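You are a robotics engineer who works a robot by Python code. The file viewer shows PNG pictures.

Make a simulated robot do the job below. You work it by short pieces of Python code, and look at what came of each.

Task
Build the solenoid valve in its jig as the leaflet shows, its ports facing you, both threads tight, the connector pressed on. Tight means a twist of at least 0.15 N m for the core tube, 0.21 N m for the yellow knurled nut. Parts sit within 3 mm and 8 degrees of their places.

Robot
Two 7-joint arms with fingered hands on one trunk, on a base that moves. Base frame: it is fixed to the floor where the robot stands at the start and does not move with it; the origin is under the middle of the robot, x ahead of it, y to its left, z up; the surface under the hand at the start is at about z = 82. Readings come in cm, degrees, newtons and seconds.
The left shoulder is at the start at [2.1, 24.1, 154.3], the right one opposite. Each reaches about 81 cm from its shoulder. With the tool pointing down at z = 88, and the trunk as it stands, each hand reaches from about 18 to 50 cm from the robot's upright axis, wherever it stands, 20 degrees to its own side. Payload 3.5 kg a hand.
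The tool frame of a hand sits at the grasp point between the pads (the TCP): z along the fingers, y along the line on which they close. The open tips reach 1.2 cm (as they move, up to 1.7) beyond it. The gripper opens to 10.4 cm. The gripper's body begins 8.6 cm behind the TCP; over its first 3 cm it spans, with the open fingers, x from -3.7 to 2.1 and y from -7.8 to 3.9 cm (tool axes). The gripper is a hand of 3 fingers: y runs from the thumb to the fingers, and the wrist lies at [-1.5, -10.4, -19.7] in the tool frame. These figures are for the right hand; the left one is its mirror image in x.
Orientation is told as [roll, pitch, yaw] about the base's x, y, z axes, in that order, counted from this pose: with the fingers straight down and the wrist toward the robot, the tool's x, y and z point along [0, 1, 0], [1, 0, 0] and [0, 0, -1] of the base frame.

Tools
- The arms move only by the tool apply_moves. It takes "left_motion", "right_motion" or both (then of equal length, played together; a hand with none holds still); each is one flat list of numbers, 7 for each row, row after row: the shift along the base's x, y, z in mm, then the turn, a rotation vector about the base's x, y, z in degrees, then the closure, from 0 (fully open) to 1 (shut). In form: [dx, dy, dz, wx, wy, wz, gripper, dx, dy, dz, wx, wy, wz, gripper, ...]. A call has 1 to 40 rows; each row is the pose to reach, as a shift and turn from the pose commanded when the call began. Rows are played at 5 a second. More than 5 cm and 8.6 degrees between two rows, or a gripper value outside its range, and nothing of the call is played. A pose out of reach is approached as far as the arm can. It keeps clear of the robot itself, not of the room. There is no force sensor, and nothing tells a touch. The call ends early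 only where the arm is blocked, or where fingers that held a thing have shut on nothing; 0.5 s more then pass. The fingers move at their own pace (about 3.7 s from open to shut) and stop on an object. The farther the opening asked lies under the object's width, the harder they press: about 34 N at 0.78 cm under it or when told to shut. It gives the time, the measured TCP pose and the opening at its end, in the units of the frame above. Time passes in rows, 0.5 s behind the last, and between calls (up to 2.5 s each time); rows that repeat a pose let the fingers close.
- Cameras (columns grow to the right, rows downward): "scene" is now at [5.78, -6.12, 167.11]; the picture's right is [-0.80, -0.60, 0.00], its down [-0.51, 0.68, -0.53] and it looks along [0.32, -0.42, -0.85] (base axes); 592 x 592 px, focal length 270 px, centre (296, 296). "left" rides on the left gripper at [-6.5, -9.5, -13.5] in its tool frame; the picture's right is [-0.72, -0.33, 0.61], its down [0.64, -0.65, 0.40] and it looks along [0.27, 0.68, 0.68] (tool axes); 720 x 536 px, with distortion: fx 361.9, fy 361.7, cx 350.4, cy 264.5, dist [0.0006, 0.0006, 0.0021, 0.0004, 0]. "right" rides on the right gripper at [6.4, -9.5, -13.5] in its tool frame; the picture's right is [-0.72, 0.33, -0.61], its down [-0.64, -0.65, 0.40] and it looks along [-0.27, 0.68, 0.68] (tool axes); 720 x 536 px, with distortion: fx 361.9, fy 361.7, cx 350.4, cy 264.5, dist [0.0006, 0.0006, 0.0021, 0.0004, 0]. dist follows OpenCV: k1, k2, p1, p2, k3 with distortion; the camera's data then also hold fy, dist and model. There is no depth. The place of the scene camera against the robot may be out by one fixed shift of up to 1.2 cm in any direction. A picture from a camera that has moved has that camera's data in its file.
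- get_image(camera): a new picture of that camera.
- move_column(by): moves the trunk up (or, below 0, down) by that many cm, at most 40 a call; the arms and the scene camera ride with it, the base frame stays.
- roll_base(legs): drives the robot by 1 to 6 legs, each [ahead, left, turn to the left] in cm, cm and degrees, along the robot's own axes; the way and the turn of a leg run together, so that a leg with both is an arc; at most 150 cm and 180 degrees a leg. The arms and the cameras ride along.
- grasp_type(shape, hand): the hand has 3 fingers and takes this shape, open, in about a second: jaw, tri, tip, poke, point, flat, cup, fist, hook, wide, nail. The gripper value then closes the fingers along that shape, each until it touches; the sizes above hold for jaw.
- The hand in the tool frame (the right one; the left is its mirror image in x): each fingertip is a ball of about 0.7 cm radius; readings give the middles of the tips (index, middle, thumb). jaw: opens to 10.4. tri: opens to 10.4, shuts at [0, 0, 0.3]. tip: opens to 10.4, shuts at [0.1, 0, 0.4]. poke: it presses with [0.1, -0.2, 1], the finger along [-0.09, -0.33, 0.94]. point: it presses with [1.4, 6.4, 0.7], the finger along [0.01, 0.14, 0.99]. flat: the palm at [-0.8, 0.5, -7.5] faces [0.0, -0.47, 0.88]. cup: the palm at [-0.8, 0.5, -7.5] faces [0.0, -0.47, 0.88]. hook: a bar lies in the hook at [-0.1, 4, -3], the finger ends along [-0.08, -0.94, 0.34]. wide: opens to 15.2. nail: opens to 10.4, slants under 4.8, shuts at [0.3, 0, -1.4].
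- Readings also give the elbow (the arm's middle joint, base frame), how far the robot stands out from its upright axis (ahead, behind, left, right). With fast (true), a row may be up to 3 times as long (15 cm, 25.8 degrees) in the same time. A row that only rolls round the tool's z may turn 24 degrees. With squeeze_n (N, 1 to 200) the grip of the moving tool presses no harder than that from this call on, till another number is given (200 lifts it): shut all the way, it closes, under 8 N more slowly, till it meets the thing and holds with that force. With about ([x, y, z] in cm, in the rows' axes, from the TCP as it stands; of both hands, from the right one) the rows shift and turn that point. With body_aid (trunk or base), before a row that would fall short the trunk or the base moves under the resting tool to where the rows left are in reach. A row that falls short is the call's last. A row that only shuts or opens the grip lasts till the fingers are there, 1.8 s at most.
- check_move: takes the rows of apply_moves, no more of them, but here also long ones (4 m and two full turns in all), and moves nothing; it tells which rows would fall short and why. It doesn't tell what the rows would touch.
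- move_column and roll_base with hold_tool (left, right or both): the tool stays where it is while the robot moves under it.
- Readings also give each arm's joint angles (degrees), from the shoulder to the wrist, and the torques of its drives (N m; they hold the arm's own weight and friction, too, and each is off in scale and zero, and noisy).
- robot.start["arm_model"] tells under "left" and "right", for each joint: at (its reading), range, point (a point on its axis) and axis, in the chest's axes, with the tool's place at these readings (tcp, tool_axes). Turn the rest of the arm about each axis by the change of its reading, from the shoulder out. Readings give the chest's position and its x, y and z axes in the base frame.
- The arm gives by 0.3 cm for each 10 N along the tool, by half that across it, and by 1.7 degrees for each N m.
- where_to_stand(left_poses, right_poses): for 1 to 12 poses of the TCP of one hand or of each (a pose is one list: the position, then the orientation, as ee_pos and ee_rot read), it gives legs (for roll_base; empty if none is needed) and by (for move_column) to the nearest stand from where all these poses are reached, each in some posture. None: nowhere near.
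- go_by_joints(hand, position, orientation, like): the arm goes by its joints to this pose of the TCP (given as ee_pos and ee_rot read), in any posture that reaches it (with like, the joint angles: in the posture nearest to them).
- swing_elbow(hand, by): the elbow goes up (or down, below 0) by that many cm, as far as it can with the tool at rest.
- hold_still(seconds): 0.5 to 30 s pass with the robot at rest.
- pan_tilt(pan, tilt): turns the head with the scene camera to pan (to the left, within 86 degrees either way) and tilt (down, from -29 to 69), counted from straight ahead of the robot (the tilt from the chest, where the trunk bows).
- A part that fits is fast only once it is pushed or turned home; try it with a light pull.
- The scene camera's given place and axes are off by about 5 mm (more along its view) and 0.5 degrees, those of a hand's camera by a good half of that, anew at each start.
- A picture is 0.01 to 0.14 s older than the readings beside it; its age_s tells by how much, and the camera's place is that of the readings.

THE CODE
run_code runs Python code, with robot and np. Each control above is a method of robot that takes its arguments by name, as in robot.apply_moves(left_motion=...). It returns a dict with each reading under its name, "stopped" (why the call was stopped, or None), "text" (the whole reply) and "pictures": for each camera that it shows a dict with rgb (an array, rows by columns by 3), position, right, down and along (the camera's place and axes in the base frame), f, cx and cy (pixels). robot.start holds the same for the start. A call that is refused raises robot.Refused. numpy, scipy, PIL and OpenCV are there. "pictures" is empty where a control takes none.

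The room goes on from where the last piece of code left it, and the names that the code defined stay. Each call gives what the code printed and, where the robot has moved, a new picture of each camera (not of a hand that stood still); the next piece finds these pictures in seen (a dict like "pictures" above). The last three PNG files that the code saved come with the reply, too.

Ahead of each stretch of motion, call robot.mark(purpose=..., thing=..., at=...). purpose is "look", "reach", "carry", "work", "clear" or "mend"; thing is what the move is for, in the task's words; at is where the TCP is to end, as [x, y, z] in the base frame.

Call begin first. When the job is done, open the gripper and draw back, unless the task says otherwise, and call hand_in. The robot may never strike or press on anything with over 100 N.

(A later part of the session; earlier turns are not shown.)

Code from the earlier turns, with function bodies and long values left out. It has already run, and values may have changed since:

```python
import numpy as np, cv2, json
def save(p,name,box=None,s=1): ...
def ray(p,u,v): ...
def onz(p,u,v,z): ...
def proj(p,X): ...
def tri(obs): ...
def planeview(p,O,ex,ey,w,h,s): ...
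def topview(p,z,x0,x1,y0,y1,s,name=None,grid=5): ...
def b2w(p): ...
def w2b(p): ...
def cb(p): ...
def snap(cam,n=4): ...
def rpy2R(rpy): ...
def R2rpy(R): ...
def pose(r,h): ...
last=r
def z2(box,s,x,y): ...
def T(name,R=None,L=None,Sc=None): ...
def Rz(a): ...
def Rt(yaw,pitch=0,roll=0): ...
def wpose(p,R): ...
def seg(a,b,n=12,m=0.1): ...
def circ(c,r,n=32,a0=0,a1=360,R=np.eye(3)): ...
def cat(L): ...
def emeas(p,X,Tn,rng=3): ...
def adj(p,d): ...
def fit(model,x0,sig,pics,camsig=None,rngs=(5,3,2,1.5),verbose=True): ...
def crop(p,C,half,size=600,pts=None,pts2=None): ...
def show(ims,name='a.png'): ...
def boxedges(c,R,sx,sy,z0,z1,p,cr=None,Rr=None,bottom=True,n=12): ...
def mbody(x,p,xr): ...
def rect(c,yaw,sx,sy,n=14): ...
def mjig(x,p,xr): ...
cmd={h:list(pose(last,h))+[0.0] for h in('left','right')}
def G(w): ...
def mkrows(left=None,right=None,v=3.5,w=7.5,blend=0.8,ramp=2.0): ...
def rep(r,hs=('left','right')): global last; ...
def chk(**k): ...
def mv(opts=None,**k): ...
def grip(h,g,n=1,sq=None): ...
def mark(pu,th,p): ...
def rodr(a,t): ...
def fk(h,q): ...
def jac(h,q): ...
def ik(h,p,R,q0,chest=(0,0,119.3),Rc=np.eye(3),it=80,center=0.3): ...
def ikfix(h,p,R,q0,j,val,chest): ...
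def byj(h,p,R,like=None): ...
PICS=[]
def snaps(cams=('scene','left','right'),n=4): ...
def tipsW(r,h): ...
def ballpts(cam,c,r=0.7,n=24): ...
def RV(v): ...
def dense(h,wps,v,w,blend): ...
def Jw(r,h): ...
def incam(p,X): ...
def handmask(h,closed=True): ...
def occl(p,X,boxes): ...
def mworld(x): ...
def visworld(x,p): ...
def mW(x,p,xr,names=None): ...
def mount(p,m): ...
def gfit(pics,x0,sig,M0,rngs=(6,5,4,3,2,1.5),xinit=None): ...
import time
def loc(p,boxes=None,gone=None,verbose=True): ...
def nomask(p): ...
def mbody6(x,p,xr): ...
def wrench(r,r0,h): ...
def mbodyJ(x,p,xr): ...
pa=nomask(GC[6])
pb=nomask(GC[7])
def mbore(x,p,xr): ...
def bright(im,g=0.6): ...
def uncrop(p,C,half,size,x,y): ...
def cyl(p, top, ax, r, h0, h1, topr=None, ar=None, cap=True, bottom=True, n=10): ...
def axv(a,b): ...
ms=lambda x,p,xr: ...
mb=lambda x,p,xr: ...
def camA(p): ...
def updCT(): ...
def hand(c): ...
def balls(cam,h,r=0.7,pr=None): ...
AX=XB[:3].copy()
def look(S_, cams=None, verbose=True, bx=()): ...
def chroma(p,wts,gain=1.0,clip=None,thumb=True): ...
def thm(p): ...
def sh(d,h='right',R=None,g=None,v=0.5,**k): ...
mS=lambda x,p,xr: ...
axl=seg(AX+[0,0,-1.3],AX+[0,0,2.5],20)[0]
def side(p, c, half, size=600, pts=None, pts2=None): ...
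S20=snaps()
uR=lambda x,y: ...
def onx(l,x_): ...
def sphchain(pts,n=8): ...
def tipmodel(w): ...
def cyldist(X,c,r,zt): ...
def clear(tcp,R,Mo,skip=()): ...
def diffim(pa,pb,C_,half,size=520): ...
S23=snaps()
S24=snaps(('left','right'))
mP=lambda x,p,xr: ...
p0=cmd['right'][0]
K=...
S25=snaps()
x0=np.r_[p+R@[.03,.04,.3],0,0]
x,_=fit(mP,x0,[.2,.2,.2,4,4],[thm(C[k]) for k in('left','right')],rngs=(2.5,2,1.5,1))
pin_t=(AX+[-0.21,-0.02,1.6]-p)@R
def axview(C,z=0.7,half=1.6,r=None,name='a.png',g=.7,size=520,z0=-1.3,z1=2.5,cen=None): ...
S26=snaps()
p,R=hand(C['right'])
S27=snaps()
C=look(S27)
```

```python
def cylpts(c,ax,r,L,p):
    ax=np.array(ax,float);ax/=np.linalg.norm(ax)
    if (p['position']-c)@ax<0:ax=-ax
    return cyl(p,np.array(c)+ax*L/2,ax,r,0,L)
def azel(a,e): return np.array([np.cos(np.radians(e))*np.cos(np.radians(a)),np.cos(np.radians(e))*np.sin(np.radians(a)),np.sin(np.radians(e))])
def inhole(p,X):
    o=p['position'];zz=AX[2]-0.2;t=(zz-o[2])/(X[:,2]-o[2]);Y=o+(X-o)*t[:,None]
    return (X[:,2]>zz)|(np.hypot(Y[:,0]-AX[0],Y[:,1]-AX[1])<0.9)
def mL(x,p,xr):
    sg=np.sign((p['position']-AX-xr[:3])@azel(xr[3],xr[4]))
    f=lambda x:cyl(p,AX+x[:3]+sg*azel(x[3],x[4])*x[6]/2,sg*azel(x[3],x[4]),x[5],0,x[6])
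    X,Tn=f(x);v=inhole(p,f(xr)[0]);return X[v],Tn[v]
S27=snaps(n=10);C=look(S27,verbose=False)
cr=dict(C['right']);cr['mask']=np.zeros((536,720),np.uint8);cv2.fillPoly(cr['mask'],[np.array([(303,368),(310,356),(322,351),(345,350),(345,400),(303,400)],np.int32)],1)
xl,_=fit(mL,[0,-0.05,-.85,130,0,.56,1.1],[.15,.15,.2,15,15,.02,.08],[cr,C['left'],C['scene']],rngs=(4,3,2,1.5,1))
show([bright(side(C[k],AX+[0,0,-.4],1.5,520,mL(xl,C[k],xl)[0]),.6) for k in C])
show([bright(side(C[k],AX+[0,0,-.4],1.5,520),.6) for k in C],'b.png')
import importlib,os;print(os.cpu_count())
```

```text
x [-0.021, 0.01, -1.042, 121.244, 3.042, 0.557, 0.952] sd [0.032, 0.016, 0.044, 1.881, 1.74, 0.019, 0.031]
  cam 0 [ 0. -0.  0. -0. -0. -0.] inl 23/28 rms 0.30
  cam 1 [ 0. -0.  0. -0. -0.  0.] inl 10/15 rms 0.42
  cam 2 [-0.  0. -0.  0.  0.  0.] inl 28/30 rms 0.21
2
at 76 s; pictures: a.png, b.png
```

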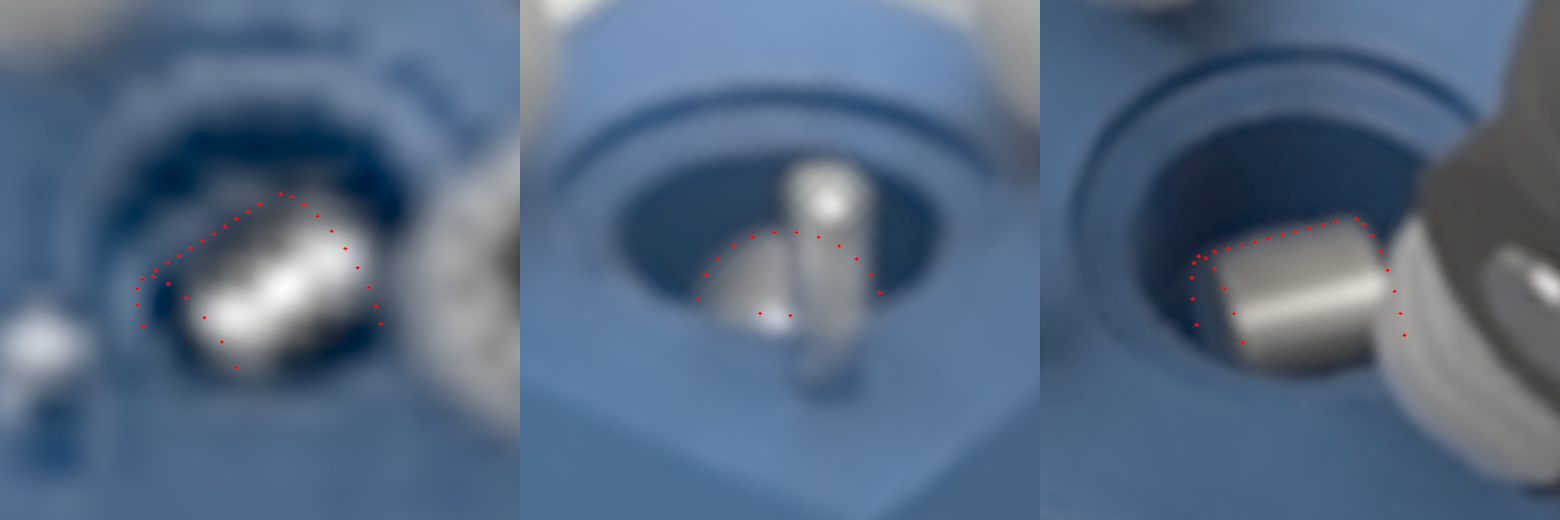

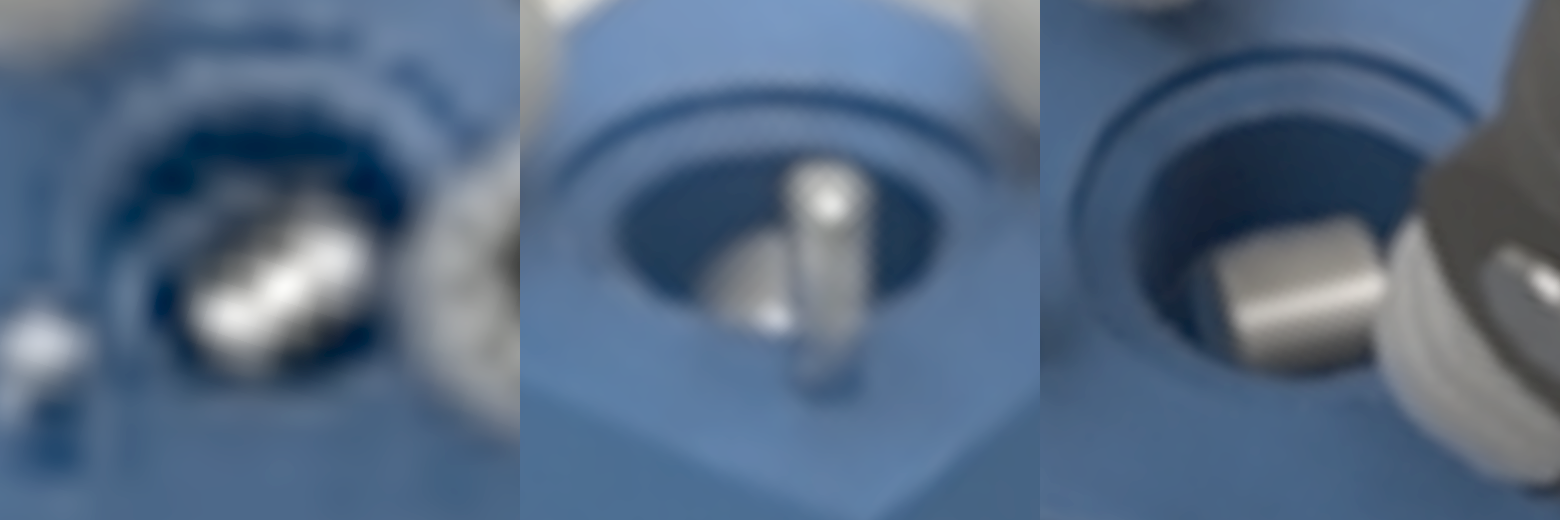

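```python
C20=look(S20,verbose=False)
pc=dict(C20['right']);pc['c']=AX;pc['fl']=pc['rgb'].astype(np.float32)*2.5;pc['mask']=cr['mask']
ps_=dict(look(S24 if 'scene' in S24 else S23,['scene'],verbose=False)['scene']);ps_['c']=AX
xo,_=fit(mbore,[1.3,.22,.955,1.3,.62,1.4,.955,1.3,0,0],[.05,.1,.05,.2,.1,.2,.01,.05,.02,.02],[pa,pb,pc,ps_],rngs=(1.5,1.5,1,1))
show([bright(side(q,q['c']-[0,0,.5],1.5,520,mbore(xo,q,xo)[0][::2]),.5) for q in(pa,pb,pc)])
def stretch(im,lo=2,hi=90):
    g=im.astype(np.float32).mean(2);a,b=np.percentile(g,[lo,hi]);return np.dstack([(np.clip((g-a)/(b-a),0,1)**.6*255).astype(np.uint8)]*3)
show([stretch(side(q,q['c']-[0,0,.5],1.5,520)) for q in(pa,pb,pc)],'b.png')
```

```text
x [1.311, 0.216, 0.957, 1.295, 0.62, 1.394, 0.955, 1.317, 0.001, -0.004] sd [0.005, 0.01, 0.004, 0.019, 0.031, 0.05, 0.01, 0.01, 0.006, 0.004]
  cam 0 [ 0. -0.  0. -0. -0.  0.] inl 127/128 rms 0.21
  cam 1 [-0.  0. -0.  0.  0.  0.] inl 122/128 rms 0.22
  cam 2 [-0. -0. -0. -0.  0.  0.] inl 99/128 rms 0.19
  cam 3 [-0.  0. -0.  0.  0.  0.] inl 124/128 rms 0.25
at 76 s; pictures: a.png, b.png
```

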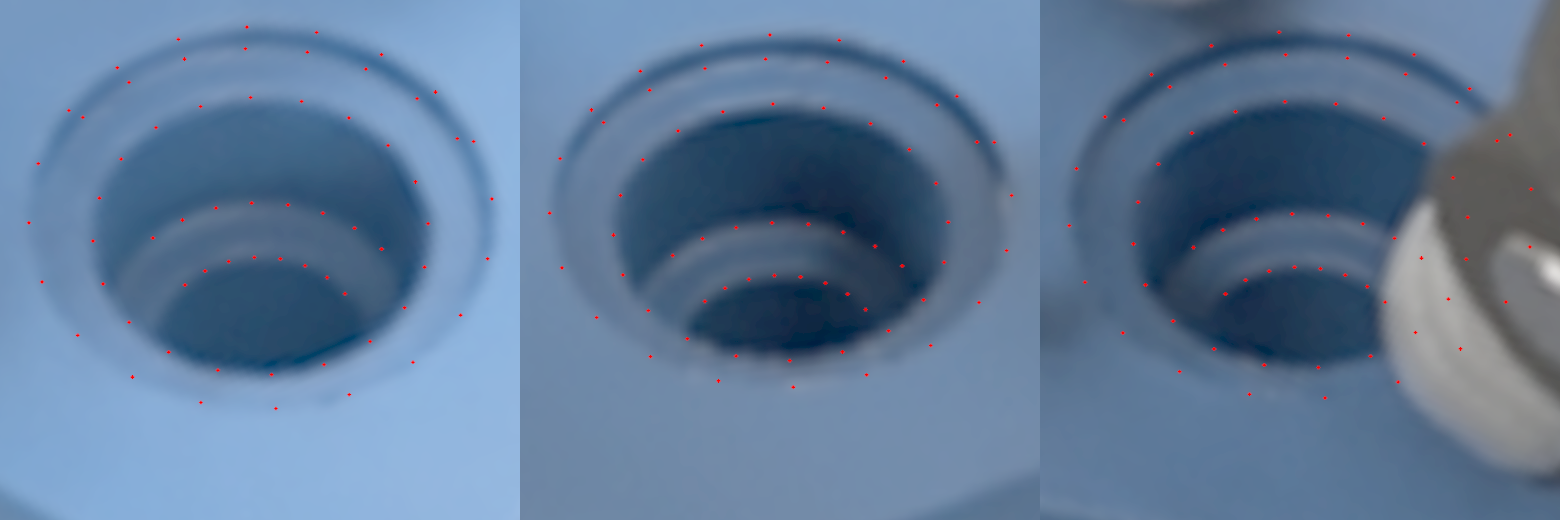

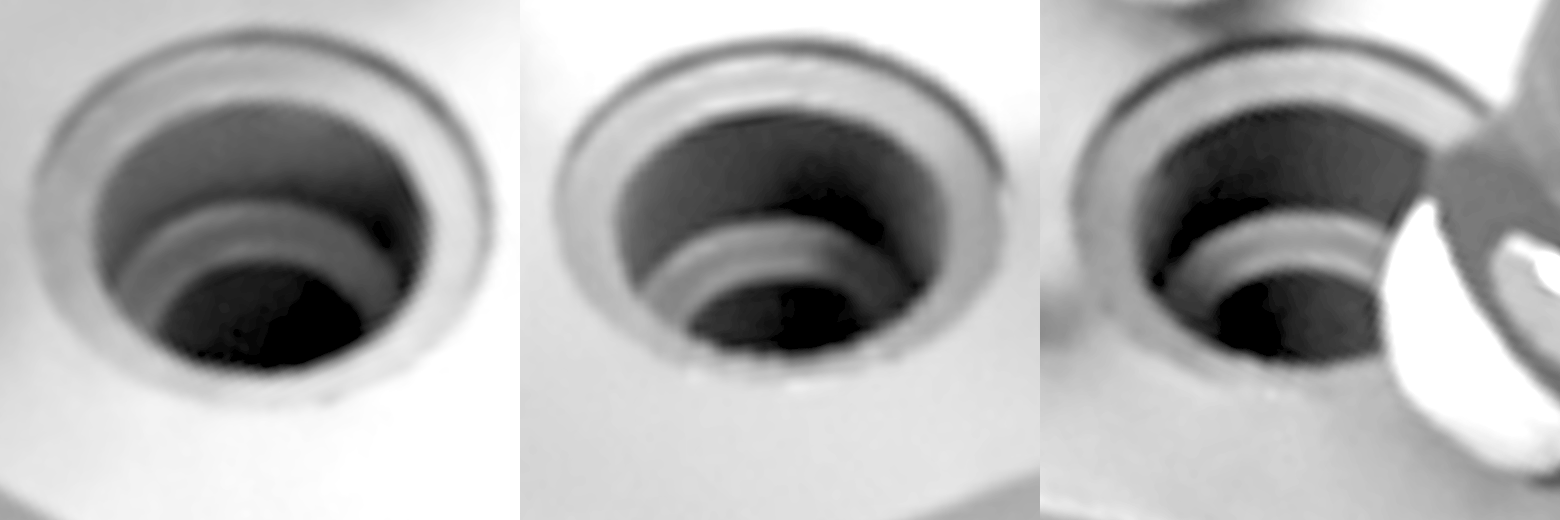

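```python
from scipy.optimize import nnls
def polysdf(Pq,poly):
    # poly: open polyline, free space on its left; returns signed distance and normal
    a=poly[:-1];d=poly[1:]-a;L2=(d*d).sum(1);nl=np.stack([-d[:,1],d[:,0]],1)/np.sqrt(L2)[:,None]
    t=np.clip(((Pq[:,None]-a)*d).sum(2)/L2,0,1);v=Pq[:,None]-(a+t[...,None]*d);D=np.linalg.norm(v,axis=2);i=D.argmin(1);j=np.arange(len(Pq))
    v=v[j,i];D=D[j,i];t=t[j,i];sg=np.where((v*nl[i]).sum(1)>=0,1,-1);mid=(t>0)&(t<1)
    n=np.where((mid|(D<1e-7))[:,None],nl[i],v/(D[:,None]+1e-12)*sg[:,None]);return D*sg,n
class Sim:
    def __init__(s,mu=.3,muf=1.,Rb=.62,ch=.1,r=.56,L=1.0,pc=.05,rb=.72,k=12.):
        s.__dict__.update(locals())
        s.env=np.array([(Rb,-6),(Rb,-1.3-ch),(Rb+ch,-1.3),(.955,-1.3),(.955,-.23),(1.04,-.15),(1.31,-.15),(1.31,0),(4,0)])
        s.pp=np.array([(-1,L/2),(r-pc,L/2),(r,L/2-pc),(r,-L/2+pc),(r-pc,-L/2),(-1,-L/2)])
        ph=np.linspace(0,np.pi,61);s.N=61
        s.rim=np.concatenate([np.stack([0*ph+a,rr*np.sin(ph),rr*np.cos(ph)],1) for rr,a in s.pp[1:5]])
        s.edg=np.concatenate([np.stack([rr*np.cos(ph),rr*np.sin(ph),0*ph+z],1) for rr,z in s.env[1:3]])
        s.q=np.array([0,-.8,0,0,2.]);s.F=np.zeros(2);s.tg=s.q[3:].copy()
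    def Rm(s): c,n=np.cos(s.q[2]),np.sin(s.q[2]);return np.array([[c,0,n],[0,1,0],[-n,0,c]])
    def plugsdf(s,X):
        R=s.Rm();Y=(X-[s.q[0],0,s.q[1]])@R;rho=np.hypot(Y[:,1],Y[:,2])+1e-12;d,n=polysdf(np.stack([rho,Y[:,0]],1),s.pp)
        return d,np.stack([n[:,1],n[:,0]*Y[:,1]/rho,n[:,0]*Y[:,2]/rho],1)@R.T
    def envsdf(s,X):
        rho=np.hypot(X[:,0],X[:,1])+1e-12;d,n=polysdf(np.stack([rho,X[:,2]],1),s.env);return d,np.stack([n[:,0]*X[:,0]/rho,n[:,0]*X[:,1]/rho,n[:,1]],1)
    def mins(s,d):
        D=d.reshape(-1,s.N);E=np.pad(D,((0,0),(1,1)),mode='reflect');return np.flatnonzero((D<=E[:,:-2])&(D<E[:,2:])&(D<.02))
    def step(s,tg):
        rows=[];gs=[];c=s.q[:2]
        def add(X,n,g,mu,plug=1,ball=0):
            m=np.hypot(n[0],n[2])
            if m<1e-3:return
            for sg in(1,-1):
                f=np.array([n[0],n[2]])+sg*mu*np.array([n[2],-n[0]])/m;rx,rz=X[0]-c[0],X[2]-c[1]
                rows.append([plug*f[0],plug*f[1],plug*(rz*f[0]-rx*f[1]),ball*f[0],ball*f[1]]);gs.append(max(g,-.0005))
        X=s.rim@s.Rm().T+[c[0],0,c[1]];d,n=s.envsdf(X)
        for i in s.mins(d):add(X[i],n[i],d[i],s.mu)
        d,n=s.plugsdf(s.edg)
        for i in s.mins(d):add(s.edg[i],-n[i],d[i],s.mu)
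        for B,rb in s.tool():
            d,n=s.plugsdf(B[None])
            if d[0]-rb<.02:add(B-n[0]*rb,-n[0],d[0]-rb,s.muf,1,-1)
            for sg in(1,-1):
                for e0 in(3,6):
                    d,n=polysdf(np.array([[sg*B[0],B[2]]]),s.env[e0:e0+3])
                    if abs(d[0])-rb<.02:add(B,np.array([sg*n[0,0],0,n[0,1]]),abs(d[0])-rb,s.muf,0,1)
        A=np.array([20,20,20*.16,s.k+10,s.k+10]);f=np.array([0,-.08,0,*(s.k*(tg-s.q[3:]))]);dq=f/A
        if rows:
            J=np.array(rows);Q=(J/A)@J.T+1e-5*np.eye(len(J));b=np.array(gs)+J@dq;U=np.linalg.cholesky(Q).T
            lam,_=nnls(U,-np.linalg.solve(U.T,b),maxiter=2000);dq=dq+J.T@lam/A
        mx=np.abs(dq).max();s.q+=dq*min(1,.015/(mx+1e-12));s.F=s.k*(tg-s.q[3:]);s.tg=np.array(tg,float)
    def go(s,tg,ds=.003,pr=False):
        a=s.tg.copy();n=max(1,int(np.linalg.norm(np.array(tg)-a)/ds))
        for i in range(1,n+1):s.step(a+(np.array(tg)-a)*i/n)
        if pr:print(tg,s.st())
    def put(s,p):s.q[3:]=p;s.tg=np.array(p,float)
    def settle(s,n=150):
        for i in range(n):s.step(s.tg)
    def st(s):return 'x%.2f z%.2f th%3.0f b(%.2f %.2f) F(%.1f %.1f)'%(s.q[0],s.q[1],np.degrees(s.q[2]),*s.q[3:],*s.F)
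t0=time.time()
for mu in(.15,.3,.6):
    out=[]
    for th in(0,10,20,30,45,55,65,75):
        s=Sim(mu=mu);s.q[:3]=[0,-.85,np.radians(th)];s.settle(350);out.append('%d->%d z%.2f'%(th,np.degrees(s.q[2]),s.q[1]))
    print(mu,out)
print(time.time()-t0)
for mu,muf in((.3,1.),(.3,.6),(.6,1.)):
    s=Sim(mu=mu,muf=muf);s.settle(80);zt=s.q[1]+.56+.72;s.put([-.3,zt+.02]);print(mu,muf,'touch',zt)
    for tg in([-.3,zt-.1],[-.1,zt-.1],[.1,zt-.1],[.3,zt-.12],[.5,zt-.15],[.6,zt-.15],[.6,zt+.3]):s.go(np.round(tg,2),pr=True)
    s.settle();print('end',s.st())
print(time.time()-t0)
```

```text
Traceback (most recent call last):
  File "code51", line 62, in <module>
    s=Sim(mu=mu);s.q[:3]=[0,-.85,np.radians(th)];s.settle(350);out.append('%d->%d z%.2f'%(th,np.degrees(s.q[2]),s.q[1]))
                                                 ~~~~~~~~^^^^^
  File "code51", line 56, in settle
    for i in range(n):s.step(s.tg)
                      ~~~~~~^^^^^^
  File "code51", line 38, in step
    for B,rb in s.tool():
                ^^^^^^
AttributeError: 'Sim' object has no attribute 'tool'
at 76 s; pictures: none, as the robot has not moved
```

```python
Sim.tool=lambda s:[(np.array([s.q[3],0,s.q[4]]),s.rb)]
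t0=time.time()
for mu in(.15,.3,.6):
    out=[]
    for th in(0,10,20,30,45,55,65,75):
        s=Sim(mu=mu);s.q[:3]=[0,-.85,np.radians(th)];s.settle(350);out.append('%d->%d z%.2f'%(th,np.degrees(s.q[2]),s.q[1]))
    print(mu,out)
print(time.time()-t0)
for mu,muf in((.3,1.),(.3,.6),(.6,1.)):
    s=Sim(mu=mu,muf=muf);s.settle(80);zt=s.q[1]+.56+.72;s.put([-.3,zt+.02]);print(mu,muf,'touch',zt)
    for tg in([-.3,zt-.1],[-.1,zt-.1],[.1,zt-.1],[.3,zt-.12],[.5,zt-.15],[.6,zt-.15],[.6,zt+.3]):s.go(np.round(tg,2),pr=True)
    s.settle();print('end',s.st())
print(time.time()-t0)
```

```text
0.15 ['0->0 z-1.04', '10->10 z-1.04', '20->20 z-1.04', '30->28 z-1.06', '45->35 z-1.09', '55->41 z-1.12', '65->47 z-1.14', '75->56 z-1.18']
0.3 ['0->0 z-1.04', '10->10 z-1.04', '20->20 z-1.04', '30->27 z-1.05', '45->35 z-1.09', '55->41 z-1.12', '65->47 z-1.14', '75->56 z-1.18']
0.6 ['0->0 z-1.04', '10->10 z-1.04', '20->20 z-1.04', '30->27 z-1.05', '45->35 z-1.09', '55->41 z-1.12', '65->47 z-1.14', '75->56 z-1.18']
4.902767658233643
0.3 1.0 touch 0.23995206815949954
[-0.3   0.14] x-0.00 z-1.04 th -0 b(-0.30 0.24) F(0.0 -1.2)
[-0.1   0.14] x0.03 z-1.01 th  4 b(-0.23 0.30) F(1.5 -1.9)
[0.1  0.14] x0.08 z-0.96 th 12 b(-0.06 0.38) F(2.0 -2.9)
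[0.3  0.12] x0.12 z-0.92 th 17 b(0.14 0.42) F(1.9 -3.6)
[0.5  0.09] x0.18 z-0.88 th 25 b(0.36 0.45) F(1.6 -4.3)
[0.6  0.09] x0.15 z-0.91 th 32 b(0.52 0.39) F(1.0 -3.6)
[0.6  0.54] x-0.00 z-1.04 th 11 b(0.60 0.54) F(0.0 0.0)
end x-0.00 z-1.04 th 11 b(0.60 0.54) F(0.0 0.0)
0.3 0.6 touch 0.23995206815949954
[-0.3   0.14] x-0.00 z-1.04 th -0 b(-0.30 0.24) F(0.0 -1.2)
[-0.1   0.14] x0.00 z-1.04 th -0 b(-0.16 0.24) F(0.8 -1.2)
[0.1  0.14] x0.02 z-1.02 th  3 b(0.03 0.26) F(0.8 -1.5)
[0.3  0.12] x0.06 z-0.97 th 10 b(0.23 0.30) F(0.9 -2.2)
[0.5  0.09] x0.02 z-1.01 th 15 b(0.40 0.23) F(1.2 -1.7)
[0.6  0.09] x-0.00 z-1.04 th 11 b(0.40 0.23) F(2.4 -1.7)
[0.6  0.54] x-0.00 z-1.04 th 11 b(0.60 0.54) F(0.0 0.0)
end x-0.00 z-1.04 th 11 b(0.60 0.54) F(0.0 0.0)
0.6 1.0 touch 0.23995207452581258
[-0.3   0.14] x-0.00 z-1.04 th -0 b(-0.30 0.24) F(0.0 -1.2)
[-0.1   0.14] x0.03 z-1.01 th  4 b(-0.23 0.30) F(1.5 -1.9)
[0.1  0.14] x0.08 z-0.95 th 12 b(-0.06 0.38) F(2.0 -2.9)
[0.3  0.12] x0.13 z-0.92 th 17 b(0.14 0.42) F(1.9 -3.6)
[0.5  0.09] x0.19 z-0.87 th 24 b(0.36 0.45) F(1.7 -4.4)
[0.6  0.09] x0.22 z-0.86 th 28 b(0.48 0.45) F(1.4 -4.3)
[0.6  0.54] x0.18 z-0.88 th 24 b(0.60 0.54) F(0.0 0.0)
end x0.00 z-1.04 th  0 b(0.60 0.54) F(0.0 0.0)
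6.167409896850586
at 76 s; pictures: none, as the robot has not moved
```

```python
class SimP(Sim):
    # flat-ended rod of radius rt; q[3:] is the middle of its end
    rt=.28
    def tool(s):
        e=.04;a=s.rt-e;T=[(np.array([s.q[3]+sg*a,0,s.q[4]+e]),e) for sg in(1,-1)]
        V=s.rim[[0,60,61,121,122,182,183,243]]@s.Rm().T+[s.q[0],0,s.q[1]]
        for v in V:
            dx=v[0]-s.q[3];dz=v[2]-s.q[4]-e
            if abs(dx)<a and -e-.02<dz<0:T.append((np.array([v[0],0,s.q[4]+e]),e))
            elif dz>0 and a<abs(dx)<a+e+.02:T.append((np.array([s.q[3]+np.sign(dx)*a,0,v[2]]),e))
        return T
def rest(th,cls=Sim,**k):
    s=cls(**{**k,'mu':.001});s.q[:3]=[0,-.9,np.radians(th)]
    best=None
    for x_ in np.linspace(-.25,.1,15):
        lo,hi=-1.6,-.8;z=hi
        while z>lo:
            s.q[:2]=x_,z-.01;X=s.rim@s.Rm().T+[x_,0,z-.01]
            if s.envsdf(X)[0].min()<0 or s.plugsdf(s.edg)[0].min()<0:break
            z-=.01
        if best is None or z<best[1]-1e-6:best=(x_,z)
    return np.array([*best,np.radians(th)])
t0=time.time()
REST={th:rest(th) for th in(0,11,20,30,40,50,58,64)};print({k:v[:2].round(2).tolist() for k,v in REST.items()})
def trial(th,path,cls=Sim,pr=False,**k):
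    s=cls(**k);s.q[:3]=REST[th];s.settle(15);s.put([path[0][0],.45 if cls is Sim else -.3])
    for tg in path:
        s.go(tg,.005,pr)
        if s.q[1]<-1.75:return 'IN'
    s.go([s.q[3],max(s.q[4]+.25,.5 if cls is Sim else -.3)],.008,pr);s.put([0,2]);s.settle(110)
    return 'IN' if s.q[1]<-1.6 else '%d'%round(np.degrees(s.q[2]))+('*' if s.q[1]>-.95 else '')
for nm,path in (('sweep deep',[(-.4,0.0),(.45,0.0)]),('front press',[(.42,.2),(.42,-.1)]),('front drag',[(.15,.1),(.6,0.0)]),('sweep+press',[(-.5,.1),(.5,.1),(.4,-.3)])):
    for mu,muf in((.15,1),(.3,1),(.3,.5),(.5,1)):
        print(nm,mu,muf,[trial(th,path,mu=mu,muf=muf) for th in REST])
print(time.time()-t0)
```

```text
{0: [-0.0, -1.04], 11: [-0.0, -1.03], 20: [-0.0, -1.03], 30: [-0.03, -1.06], 40: [-0.08, -1.1], 50: [-0.1, -1.14], 58: [-0.1, -1.17], 64: [-0.1, -1.18]}
sweep deep 0.15 1 ['27', 'IN', 'IN', 'IN', 'IN', 'IN', 'IN', 'IN']
sweep deep 0.3 1 ['1', 'IN', 'IN', 'IN', 'IN', 'IN', 'IN', 'IN']
sweep deep 0.3 0.5 ['14', '14', 'IN', 'IN', 'IN', 'IN', 'IN', 'IN']
sweep deep 0.5 1 ['0', '28', '38', '55', '59', 'IN', '73', 'IN']
front press 0.15 1 ['0', '11', '20', '31', '40', '50', '59', 'IN']
front press 0.3 1 ['0', '11', '20', '30', '40', '50', '59', 'IN']
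front press 0.3 0.5 ['0', '11', '20', '30', '40', '50', '59', 'IN']
front press 0.5 1 ['0', '11', '20', '30', '40', '51', '61', 'IN']
front drag 0.15 1 ['22', '27', '22', '31', '62', 'IN', 'IN', 'IN']
front drag 0.3 1 ['14', '15', '22', '31', '46', 'IN', 'IN', 'IN']
front drag 0.3 0.5 ['10', '14', '20', '30', '40', 'IN', '60', 'IN']
front drag 0.5 1 ['1', '11', '20', '30', '40', 'IN', 'IN', 'IN']
sweep+press 0.15 1 ['27', 'IN', 'IN', 'IN', 'IN', 'IN', 'IN', 'IN']
sweep+press 0.3 1 ['4', 'IN', 'IN', 'IN', 'IN', 'IN', 'IN', 'IN']
sweep+press 0.3 0.5 ['10', 'IN', 'IN', 'IN', 'IN', 'IN', 'IN', 'IN']
sweep+press 0.5 1 ['1', 'IN', '54*', '55', '54', 'IN', '62', 'IN']
39.3106963634491
at 76 s; pictures: none, as the robot has not moved
```

```python
REST[3]=rest(3);t0=time.time()
FR=((.15,1),(.3,1.5),(.3,1),(.3,.6),(.45,1),(.45,.6))
for x0_ in(-.5,-.1):
  for z0_,z1_ in((.15,.15),(.15,-.1),(-.05,-.1)):
    for x1_ in(.45,.65,.85):
        path=[(x0_,z0_),(x1_,z1_)]
        print(path,[trial(3,path,mu=a,muf=b) for a,b in FR])
print(time.time()-t0)
```

```text
[(-0.5, 0.15), (0.45, 0.15)] ['IN', '60', '60', '11', '26', '4']
[(-0.5, 0.15), (0.65, 0.15)] ['IN', '57', '59', '11', '49', '4']
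[(-0.5, 0.15), (0.85, 0.15)] ['IN', '58', '58', '11', '52', '4']
[(-0.5, 0.15), (0.45, -0.1)] ['IN', 'IN', 'IN', '8', '21', '4']
[(-0.5, 0.15), (0.65, -0.1)] ['IN', '54', '55', '13', '41', '4']
[(-0.5, 0.15), (0.85, -0.1)] ['IN', '56', '55', '13', '52', '4']
[(-0.5, -0.05), (0.45, -0.1)] ['IN', 'IN', 'IN', '11', '20', '3']
[(-0.5, -0.05), (0.65, -0.1)] ['IN', '53', '54', '14', '39', '3']
[(-0.5, -0.05), (0.85, -0.1)] ['IN', '53', '54', '13', '52', '4']
[(-0.1, 0.15), (0.45, 0.15)] ['25', '5', '4', '11', '3', '4']
[(-0.1, 0.15), (0.65, 0.15)] ['25', '28', '10', '11', '5', '4']
[(-0.1, 0.15), (0.85, 0.15)] ['25', '28', '10', '11', '3', '4']
[(-0.1, 0.15), (0.45, -0.1)] ['25', '5', '4', '11', '3', '4']
[(-0.1, 0.15), (0.65, -0.1)] ['27', '28', '10', '14', '5', '4']
[(-0.1, 0.15), (0.85, -0.1)] ['27', '28', '11', '11', '4', '4']
[(-0.1, -0.05), (0.45, -0.1)] ['25', '4', '4', '11', '3', '4']
[(-0.1, -0.05), (0.65, -0.1)] ['27', '28', '11', '13', '5', '4']
[(-0.1, -0.05), (0.85, -0.1)] ['27', '27', '7', '14', '4', '4']
37.007359981536865
at 76 s; pictures: none, as the robot has not moved
```

```python
U=-azel(121.2,0);Rm_=Rt(31.2)
btool=np.array([0,4.5,.35]);tg=AX-0.48*U+[0,0,1.2]-Rm_@btool
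K=dict(right=[(cmd['right'][0]+[-.1,-.1,.5],None,G(2.7),.5),(tg,Rm_,G(7.5))])
kw,_,_=mkrows(right=K['right']+[(tg+U+[0,0,-1.3],)]); c=robot.check_move(**kw)['text']; print(c)
if 'every row' in c:
    mark('mend','grey plug',tg+U+[0,0,-1.2]);mv(**K)
    S28=snaps(n=6);C=look(S28);p,R=hand(C['right']);print('hand',p,R2rpy(R));b0=p+R@np.array(last['right_fingertips'][0]);print(b0-AX)
    show([bright(side(C[k],AX+[0,0,1],2.2,520,ballpts(C[k],b0,.72),circ(AX,1.31)[0]),.7) for k in C])
```

```text
every row is in reach
right fingertips at the last pose, as now bent (base frame): [[21.4, -39.4, 95.3], [19.1, -40.6, 100.5], [17.6, -39.9, 95.3]]
t 79.4 stopped: None chest [  3.67   0.27 124.37] bow 5.7
  !! right joints allow a turn about the tool's z of: [20.0, -250.0]
right at [33.21 -5.69 97.05] [ 0.2 -0.1 31.4] err [-0.01 -0.01  0.13] [0.2 0.  0.2] w 7.22 tips [[-0.02, 4.45, 0.38], [-0.84, -0.39, -4.72], [-0.05, -4.48, 0.3]] 
    q [47.3, 33.1, -64.0, 143.9, 28.3, -97.2, 53.1] tq [7.58, -0.39, 3.97, 2.4, -0.33, 0.46, -0.11] elbow [ 25. -38. 105.]
  cam 0 [ 0.   -0.   -0.02 -0.   -0.    0.02] inl 343/526 rms 0.25
  cam 0 [-0.06 -0.07  0.03 -0.02 -0.03 -0.02] inl 422/505 rms 0.23
  cam 0 [-0.09  0.03 -0.06 -0.14  0.04 -0.08] inl 178/342 rms 0.21
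hand [33.1  -5.71 96.87] [ 0.18  0.04 31.3 ]
[-0.41  0.34  1.12]
at 79 s; pictures: scene, right, a.png
```

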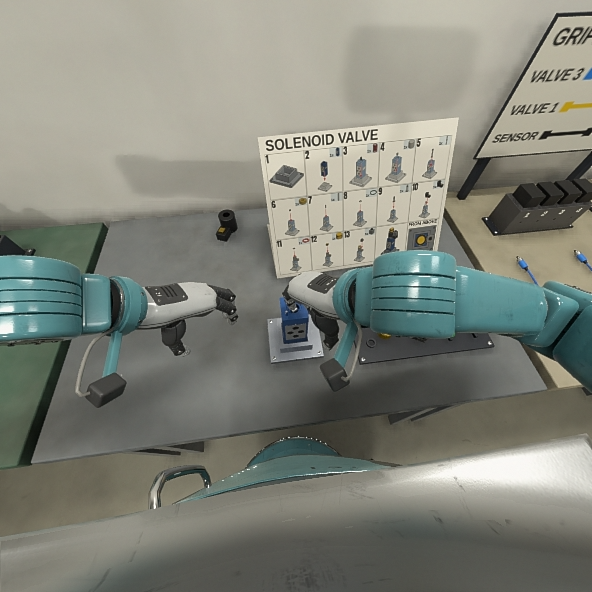

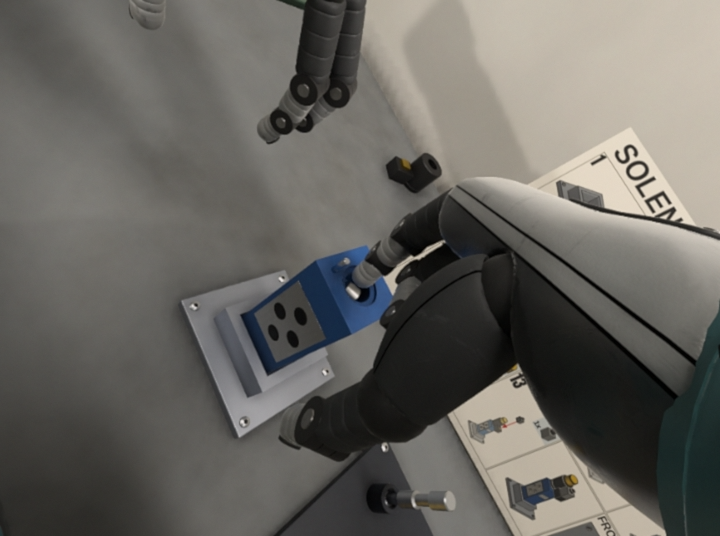

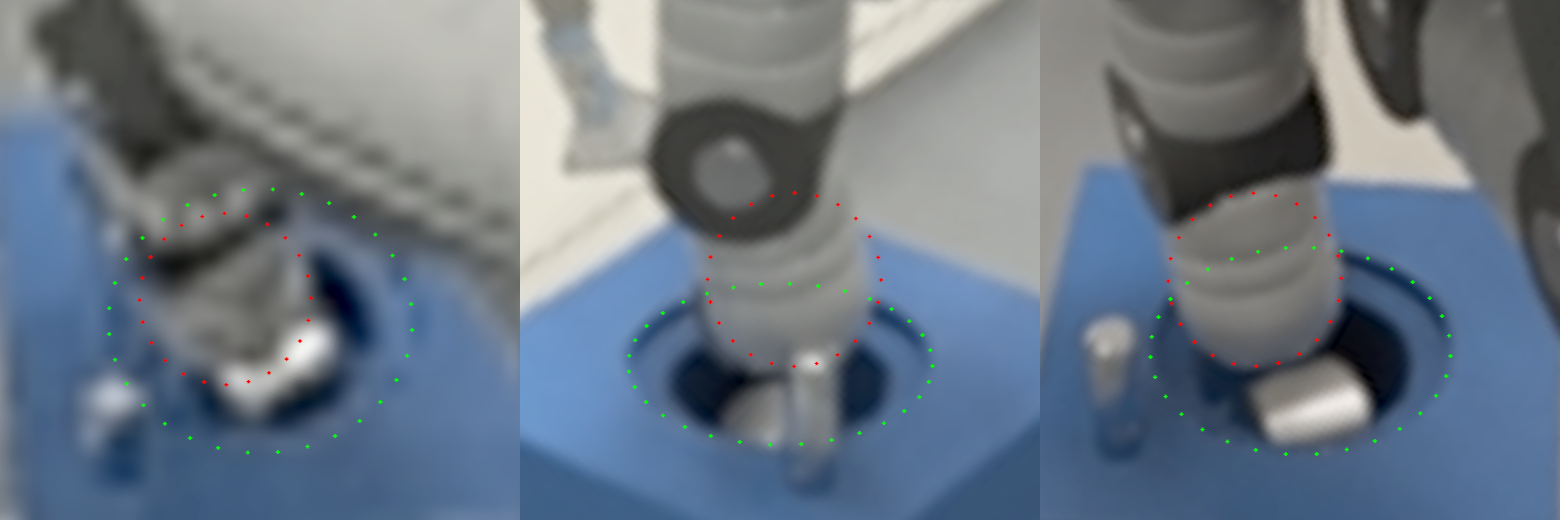

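```python
def mball(x,p,xr):
    d=x[:3]-p['position'];d/=np.linalg.norm(d);a=np.cross(d,[0,0,1.]);a/=np.linalg.norm(a);b=np.cross(d,a)
    return circ(x[:3],x[3],24,-5,185,R=np.stack([a,b,d],1))
xb_,_=fit(mball,np.r_[AX+[-.305,.355,1.0],.69],[.1,.1,.1,.03],[C['left'],C['right']],rngs=(2,1.5,1))
btool=(xb_[:3]-p)@R;print('ball',xb_[:3]-AX,'tool',btool)
e=(p+R@btool)-(cmd['right'][0]+cmd['right'][1]@btool);print(e)
Rm_=Rt(33,4)
def bt(x,z,lat=0): return AX+x*U+lat*np.cross([0,0,1],U)+[0,0,z]-Rm_@btool-e
r0=last
mv(right=[(bt(-.46,.5),Rm_,None,.3),(bt(-.46,.1),None,None,.15)],blend=.3);print(wrench(last,r0,'right'))
def stat(n=4,cams=('left','right')):
    global C
    S_=snaps(n=n);C=look(S_,verbose=False);p,R=hand(C['right']);b=p+R@btool-AX
    print('ball along %.2f lat %.2f z %.2f'%(b@U,b@np.cross([0,0,1],U),b[2]))
    return [bright(side(C[k],AX+[0,0,0],1.8,520,ballpts(C[k],AX+b,.69)),.6) for k in C]
show(stat())
```

```text
x [36.992, -3.438, 96.336, 0.698] sd [0.018, 0.011, 0.028, 0.011]
  cam 0 [ 0. -0.  0. -0. -0.  0.] inl 23/24 rms 0.28
  cam 1 [-0.  0. -0.  0.  0.  0.] inl 23/24 rms 0.26
ball [-0.32  0.32  0.97] tool [-0.08  4.51  0.53]
[-0.13 -0.02 -0.05]
t 80.9 stopped: None chest [  3.67   0.26 124.37] bow 5.7
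  !! right joints allow a turn about the tool's z of: [20.0, -240.0]
right at [33.5  -5.82 96.42] [ 0.1  3.8 33.1] err [ 0.08 -0.11  0.06] [ 0.2 -0.1  0.1] w 7.22 tips [[-0.02, 4.45, 0.38], [-0.84, -0.39, -4.72], [-0.05, -4.48, 0.3]] 
    q [48.6, 32.1, -63.2, 140.7, 33.1, -97.6, 50.8] tq [7.46, 0.09, 3.68, 2.51, -0.37, 0.62, -0.14] elbow [ 25. -38. 105.]
[-0.2 -0.5  0.1]
ball along -0.40 lat 0.07 z 0.10
at 81 s; pictures: scene, right, a.png
```

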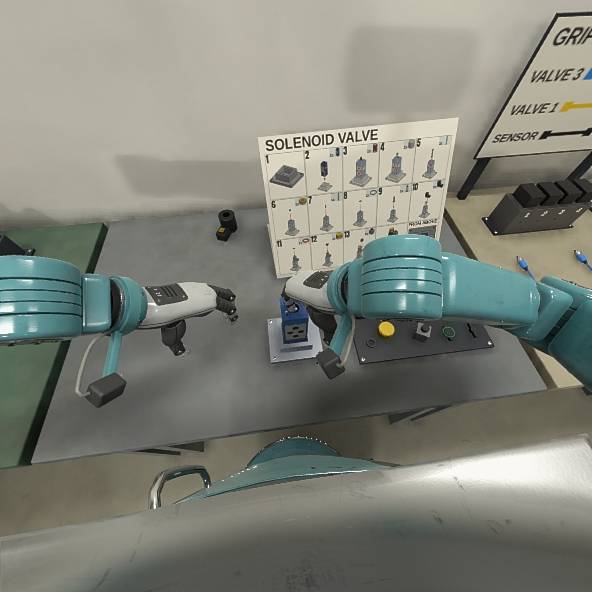

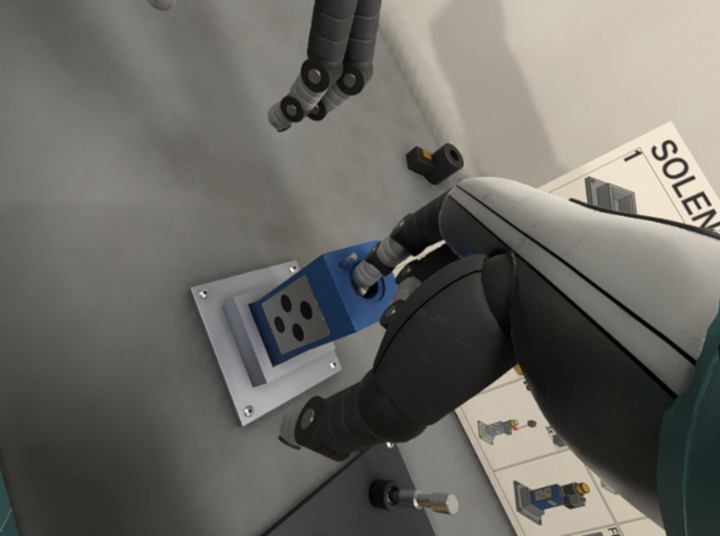

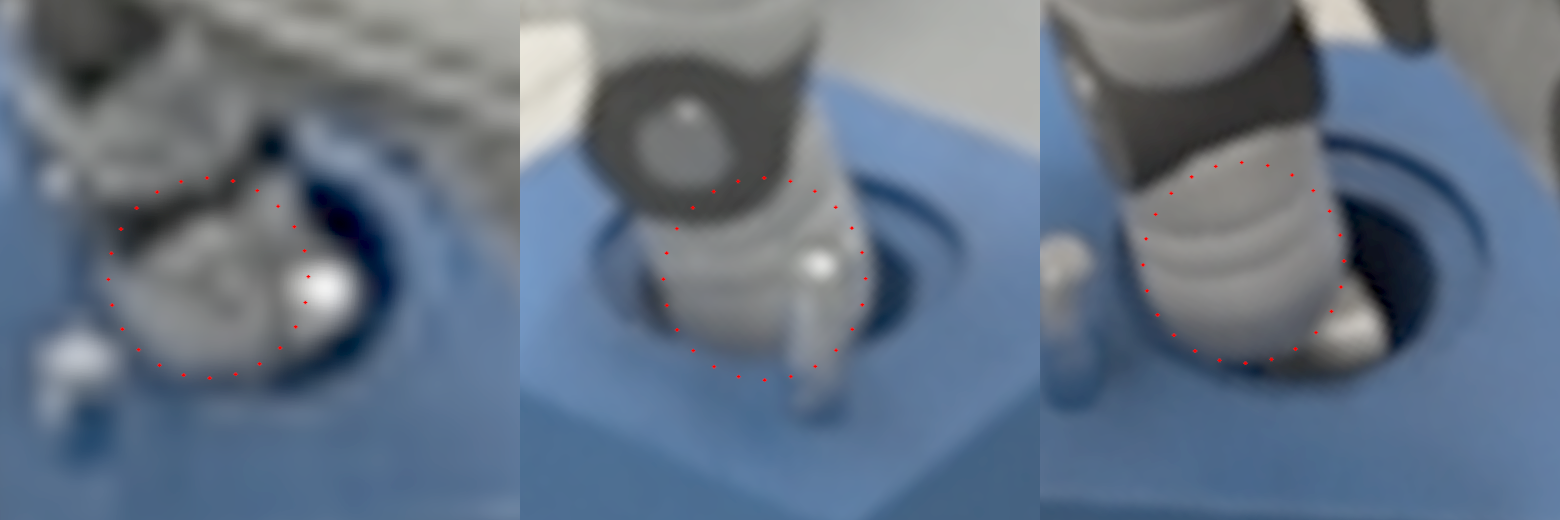

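```python
S29=PICS[-1];C28=look(S28,verbose=False)
xl,_=fit(mL,xl,[.1,.1,.1,10,10,.01,.03],[C28['right'],cr,look(S27,['scene'],verbose=False)['scene']],rngs=(2,1.5,1))
show([bright(side(c_,AX+[0,0,-.5],1.4,390,mL(xl,c_,xl)[0]),.6) for c_ in (C28['right'],C['right'],C28['scene'],C['scene'])])
show([stretch(side(c_,AX+[0,0,-.5],1.2,760),1,99.5) for c_ in (C28['right'],C['right'])],'b.png')
```

```text
x [-0.004, 0.006, -1.067, 121.761, 2.728, 0.557, 0.951] sd [0.045, 0.014, 0.053, 1.657, 1.451, 0.01, 0.019]
  cam 0 [ 0.  0.  0.  0. -0.  0.] inl 19/23 rms 0.17
  cam 1 [-0. -0. -0. -0.  0. -0.] inl 21/28 rms 0.28
  cam 2 [-0.  0. -0.  0.  0.  0.] inl 26/30 rms 0.21
at 81 s; pictures: a.png, b.png
```

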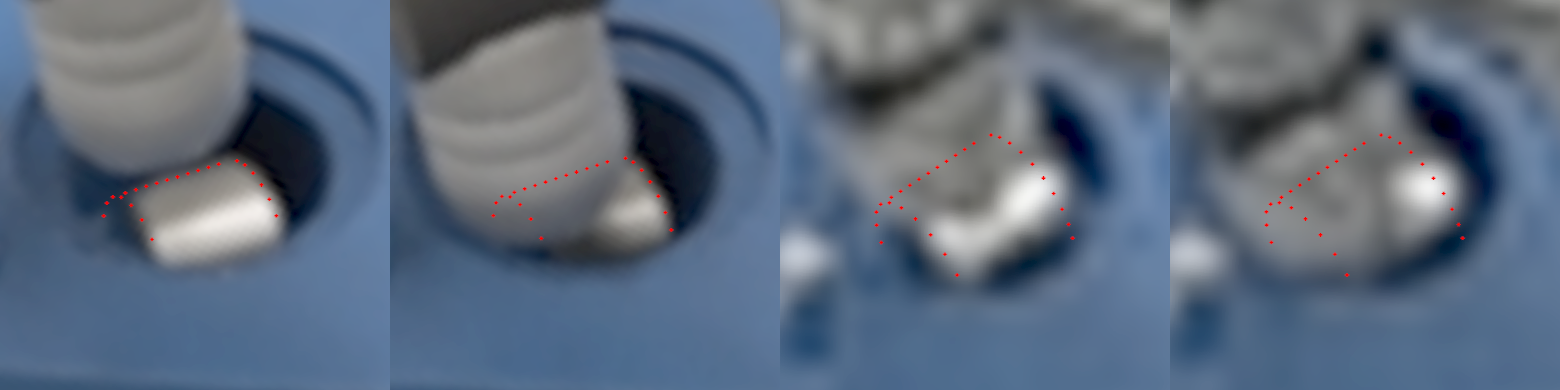

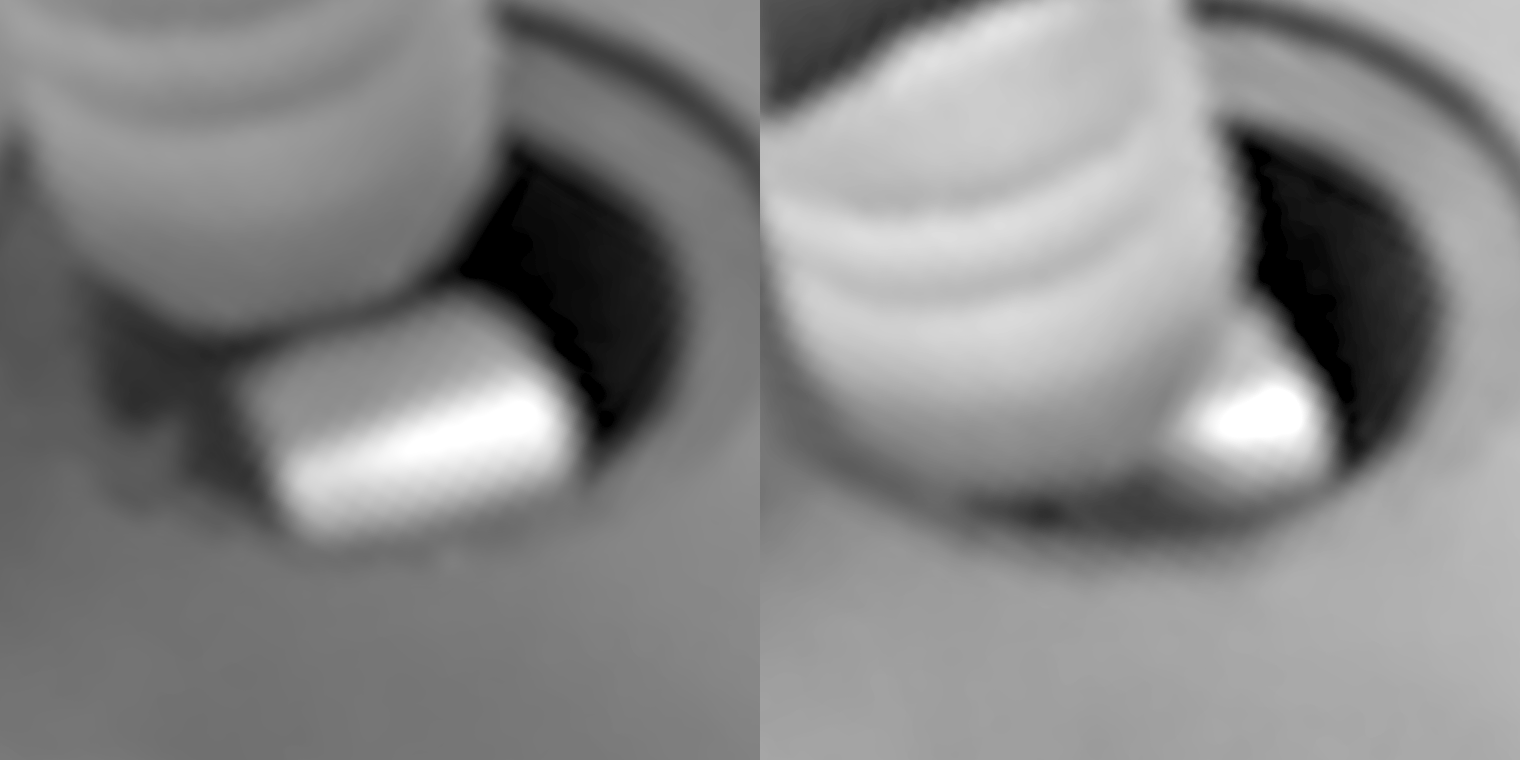

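```python
mv(right=[(bt(-.48,-.07,-.06),None,None,.1)]);print(wrench(last,r0,'right'));ia=stat()
mv(right=[(bt(0,-.07,-.06),None,None,.1)]);print(wrench(last,r0,'right'));ib=stat()
show(ia);show(ib,'b.png')
```

```text
t 82.1 stopped: None chest [  3.68   0.27 124.37] bow 5.7
  !! right joints allow a turn about the tool's z of: [20.0, -240.0]
right at [33.33 -5.8  96.25] [ 0.1  3.7 33.1] err [-0.03 -0.09  0.06] [ 0.2 -0.2  0.1] w 7.24 tips [[-0.05, 4.43, 0.38], [-0.84, -0.39, -4.72], [-0.05, -4.48, 0.3]] 
    q [48.4, 32.2, -63.4, 140.9, 32.7, -97.5, 50.9] tq [7.4, -0.79, 3.47, 2.28, -0.02, 0.54, -0.14] elbow [ 26. -38. 105.]
[ 0.8 -0.8  1.5]
ball along -0.41 lat -0.01 z 0.02
t 84.1 stopped: None chest [  3.67   0.28 124.37] bow 5.7
  !! right joints allow a turn about the tool's z of: [20.0, -240.0]
right at [33.7  -6.09 96.28] [ 0.2  3.7 33.3] err [0.1  0.04 0.09] [ 0.3 -0.1  0.3] w 7.21 tips [[-0.03, 4.52, 0.3], [-0.84, -0.39, -4.72], [-0.05, -4.48, 0.3]] 
    q [48.2, 33.2, -62.8, 140.8, 33.3, -96.6, 50.2] tq [7.28, 0.89, 3.66, 2.02, -0.21, 0.07, -0.12] elbow [ 25. -38. 105.]
[0.3 1.4 1.4]
ball along 0.01 lat -0.01 z -0.01
at 84 s; pictures: scene, right, a.png, b.png
```

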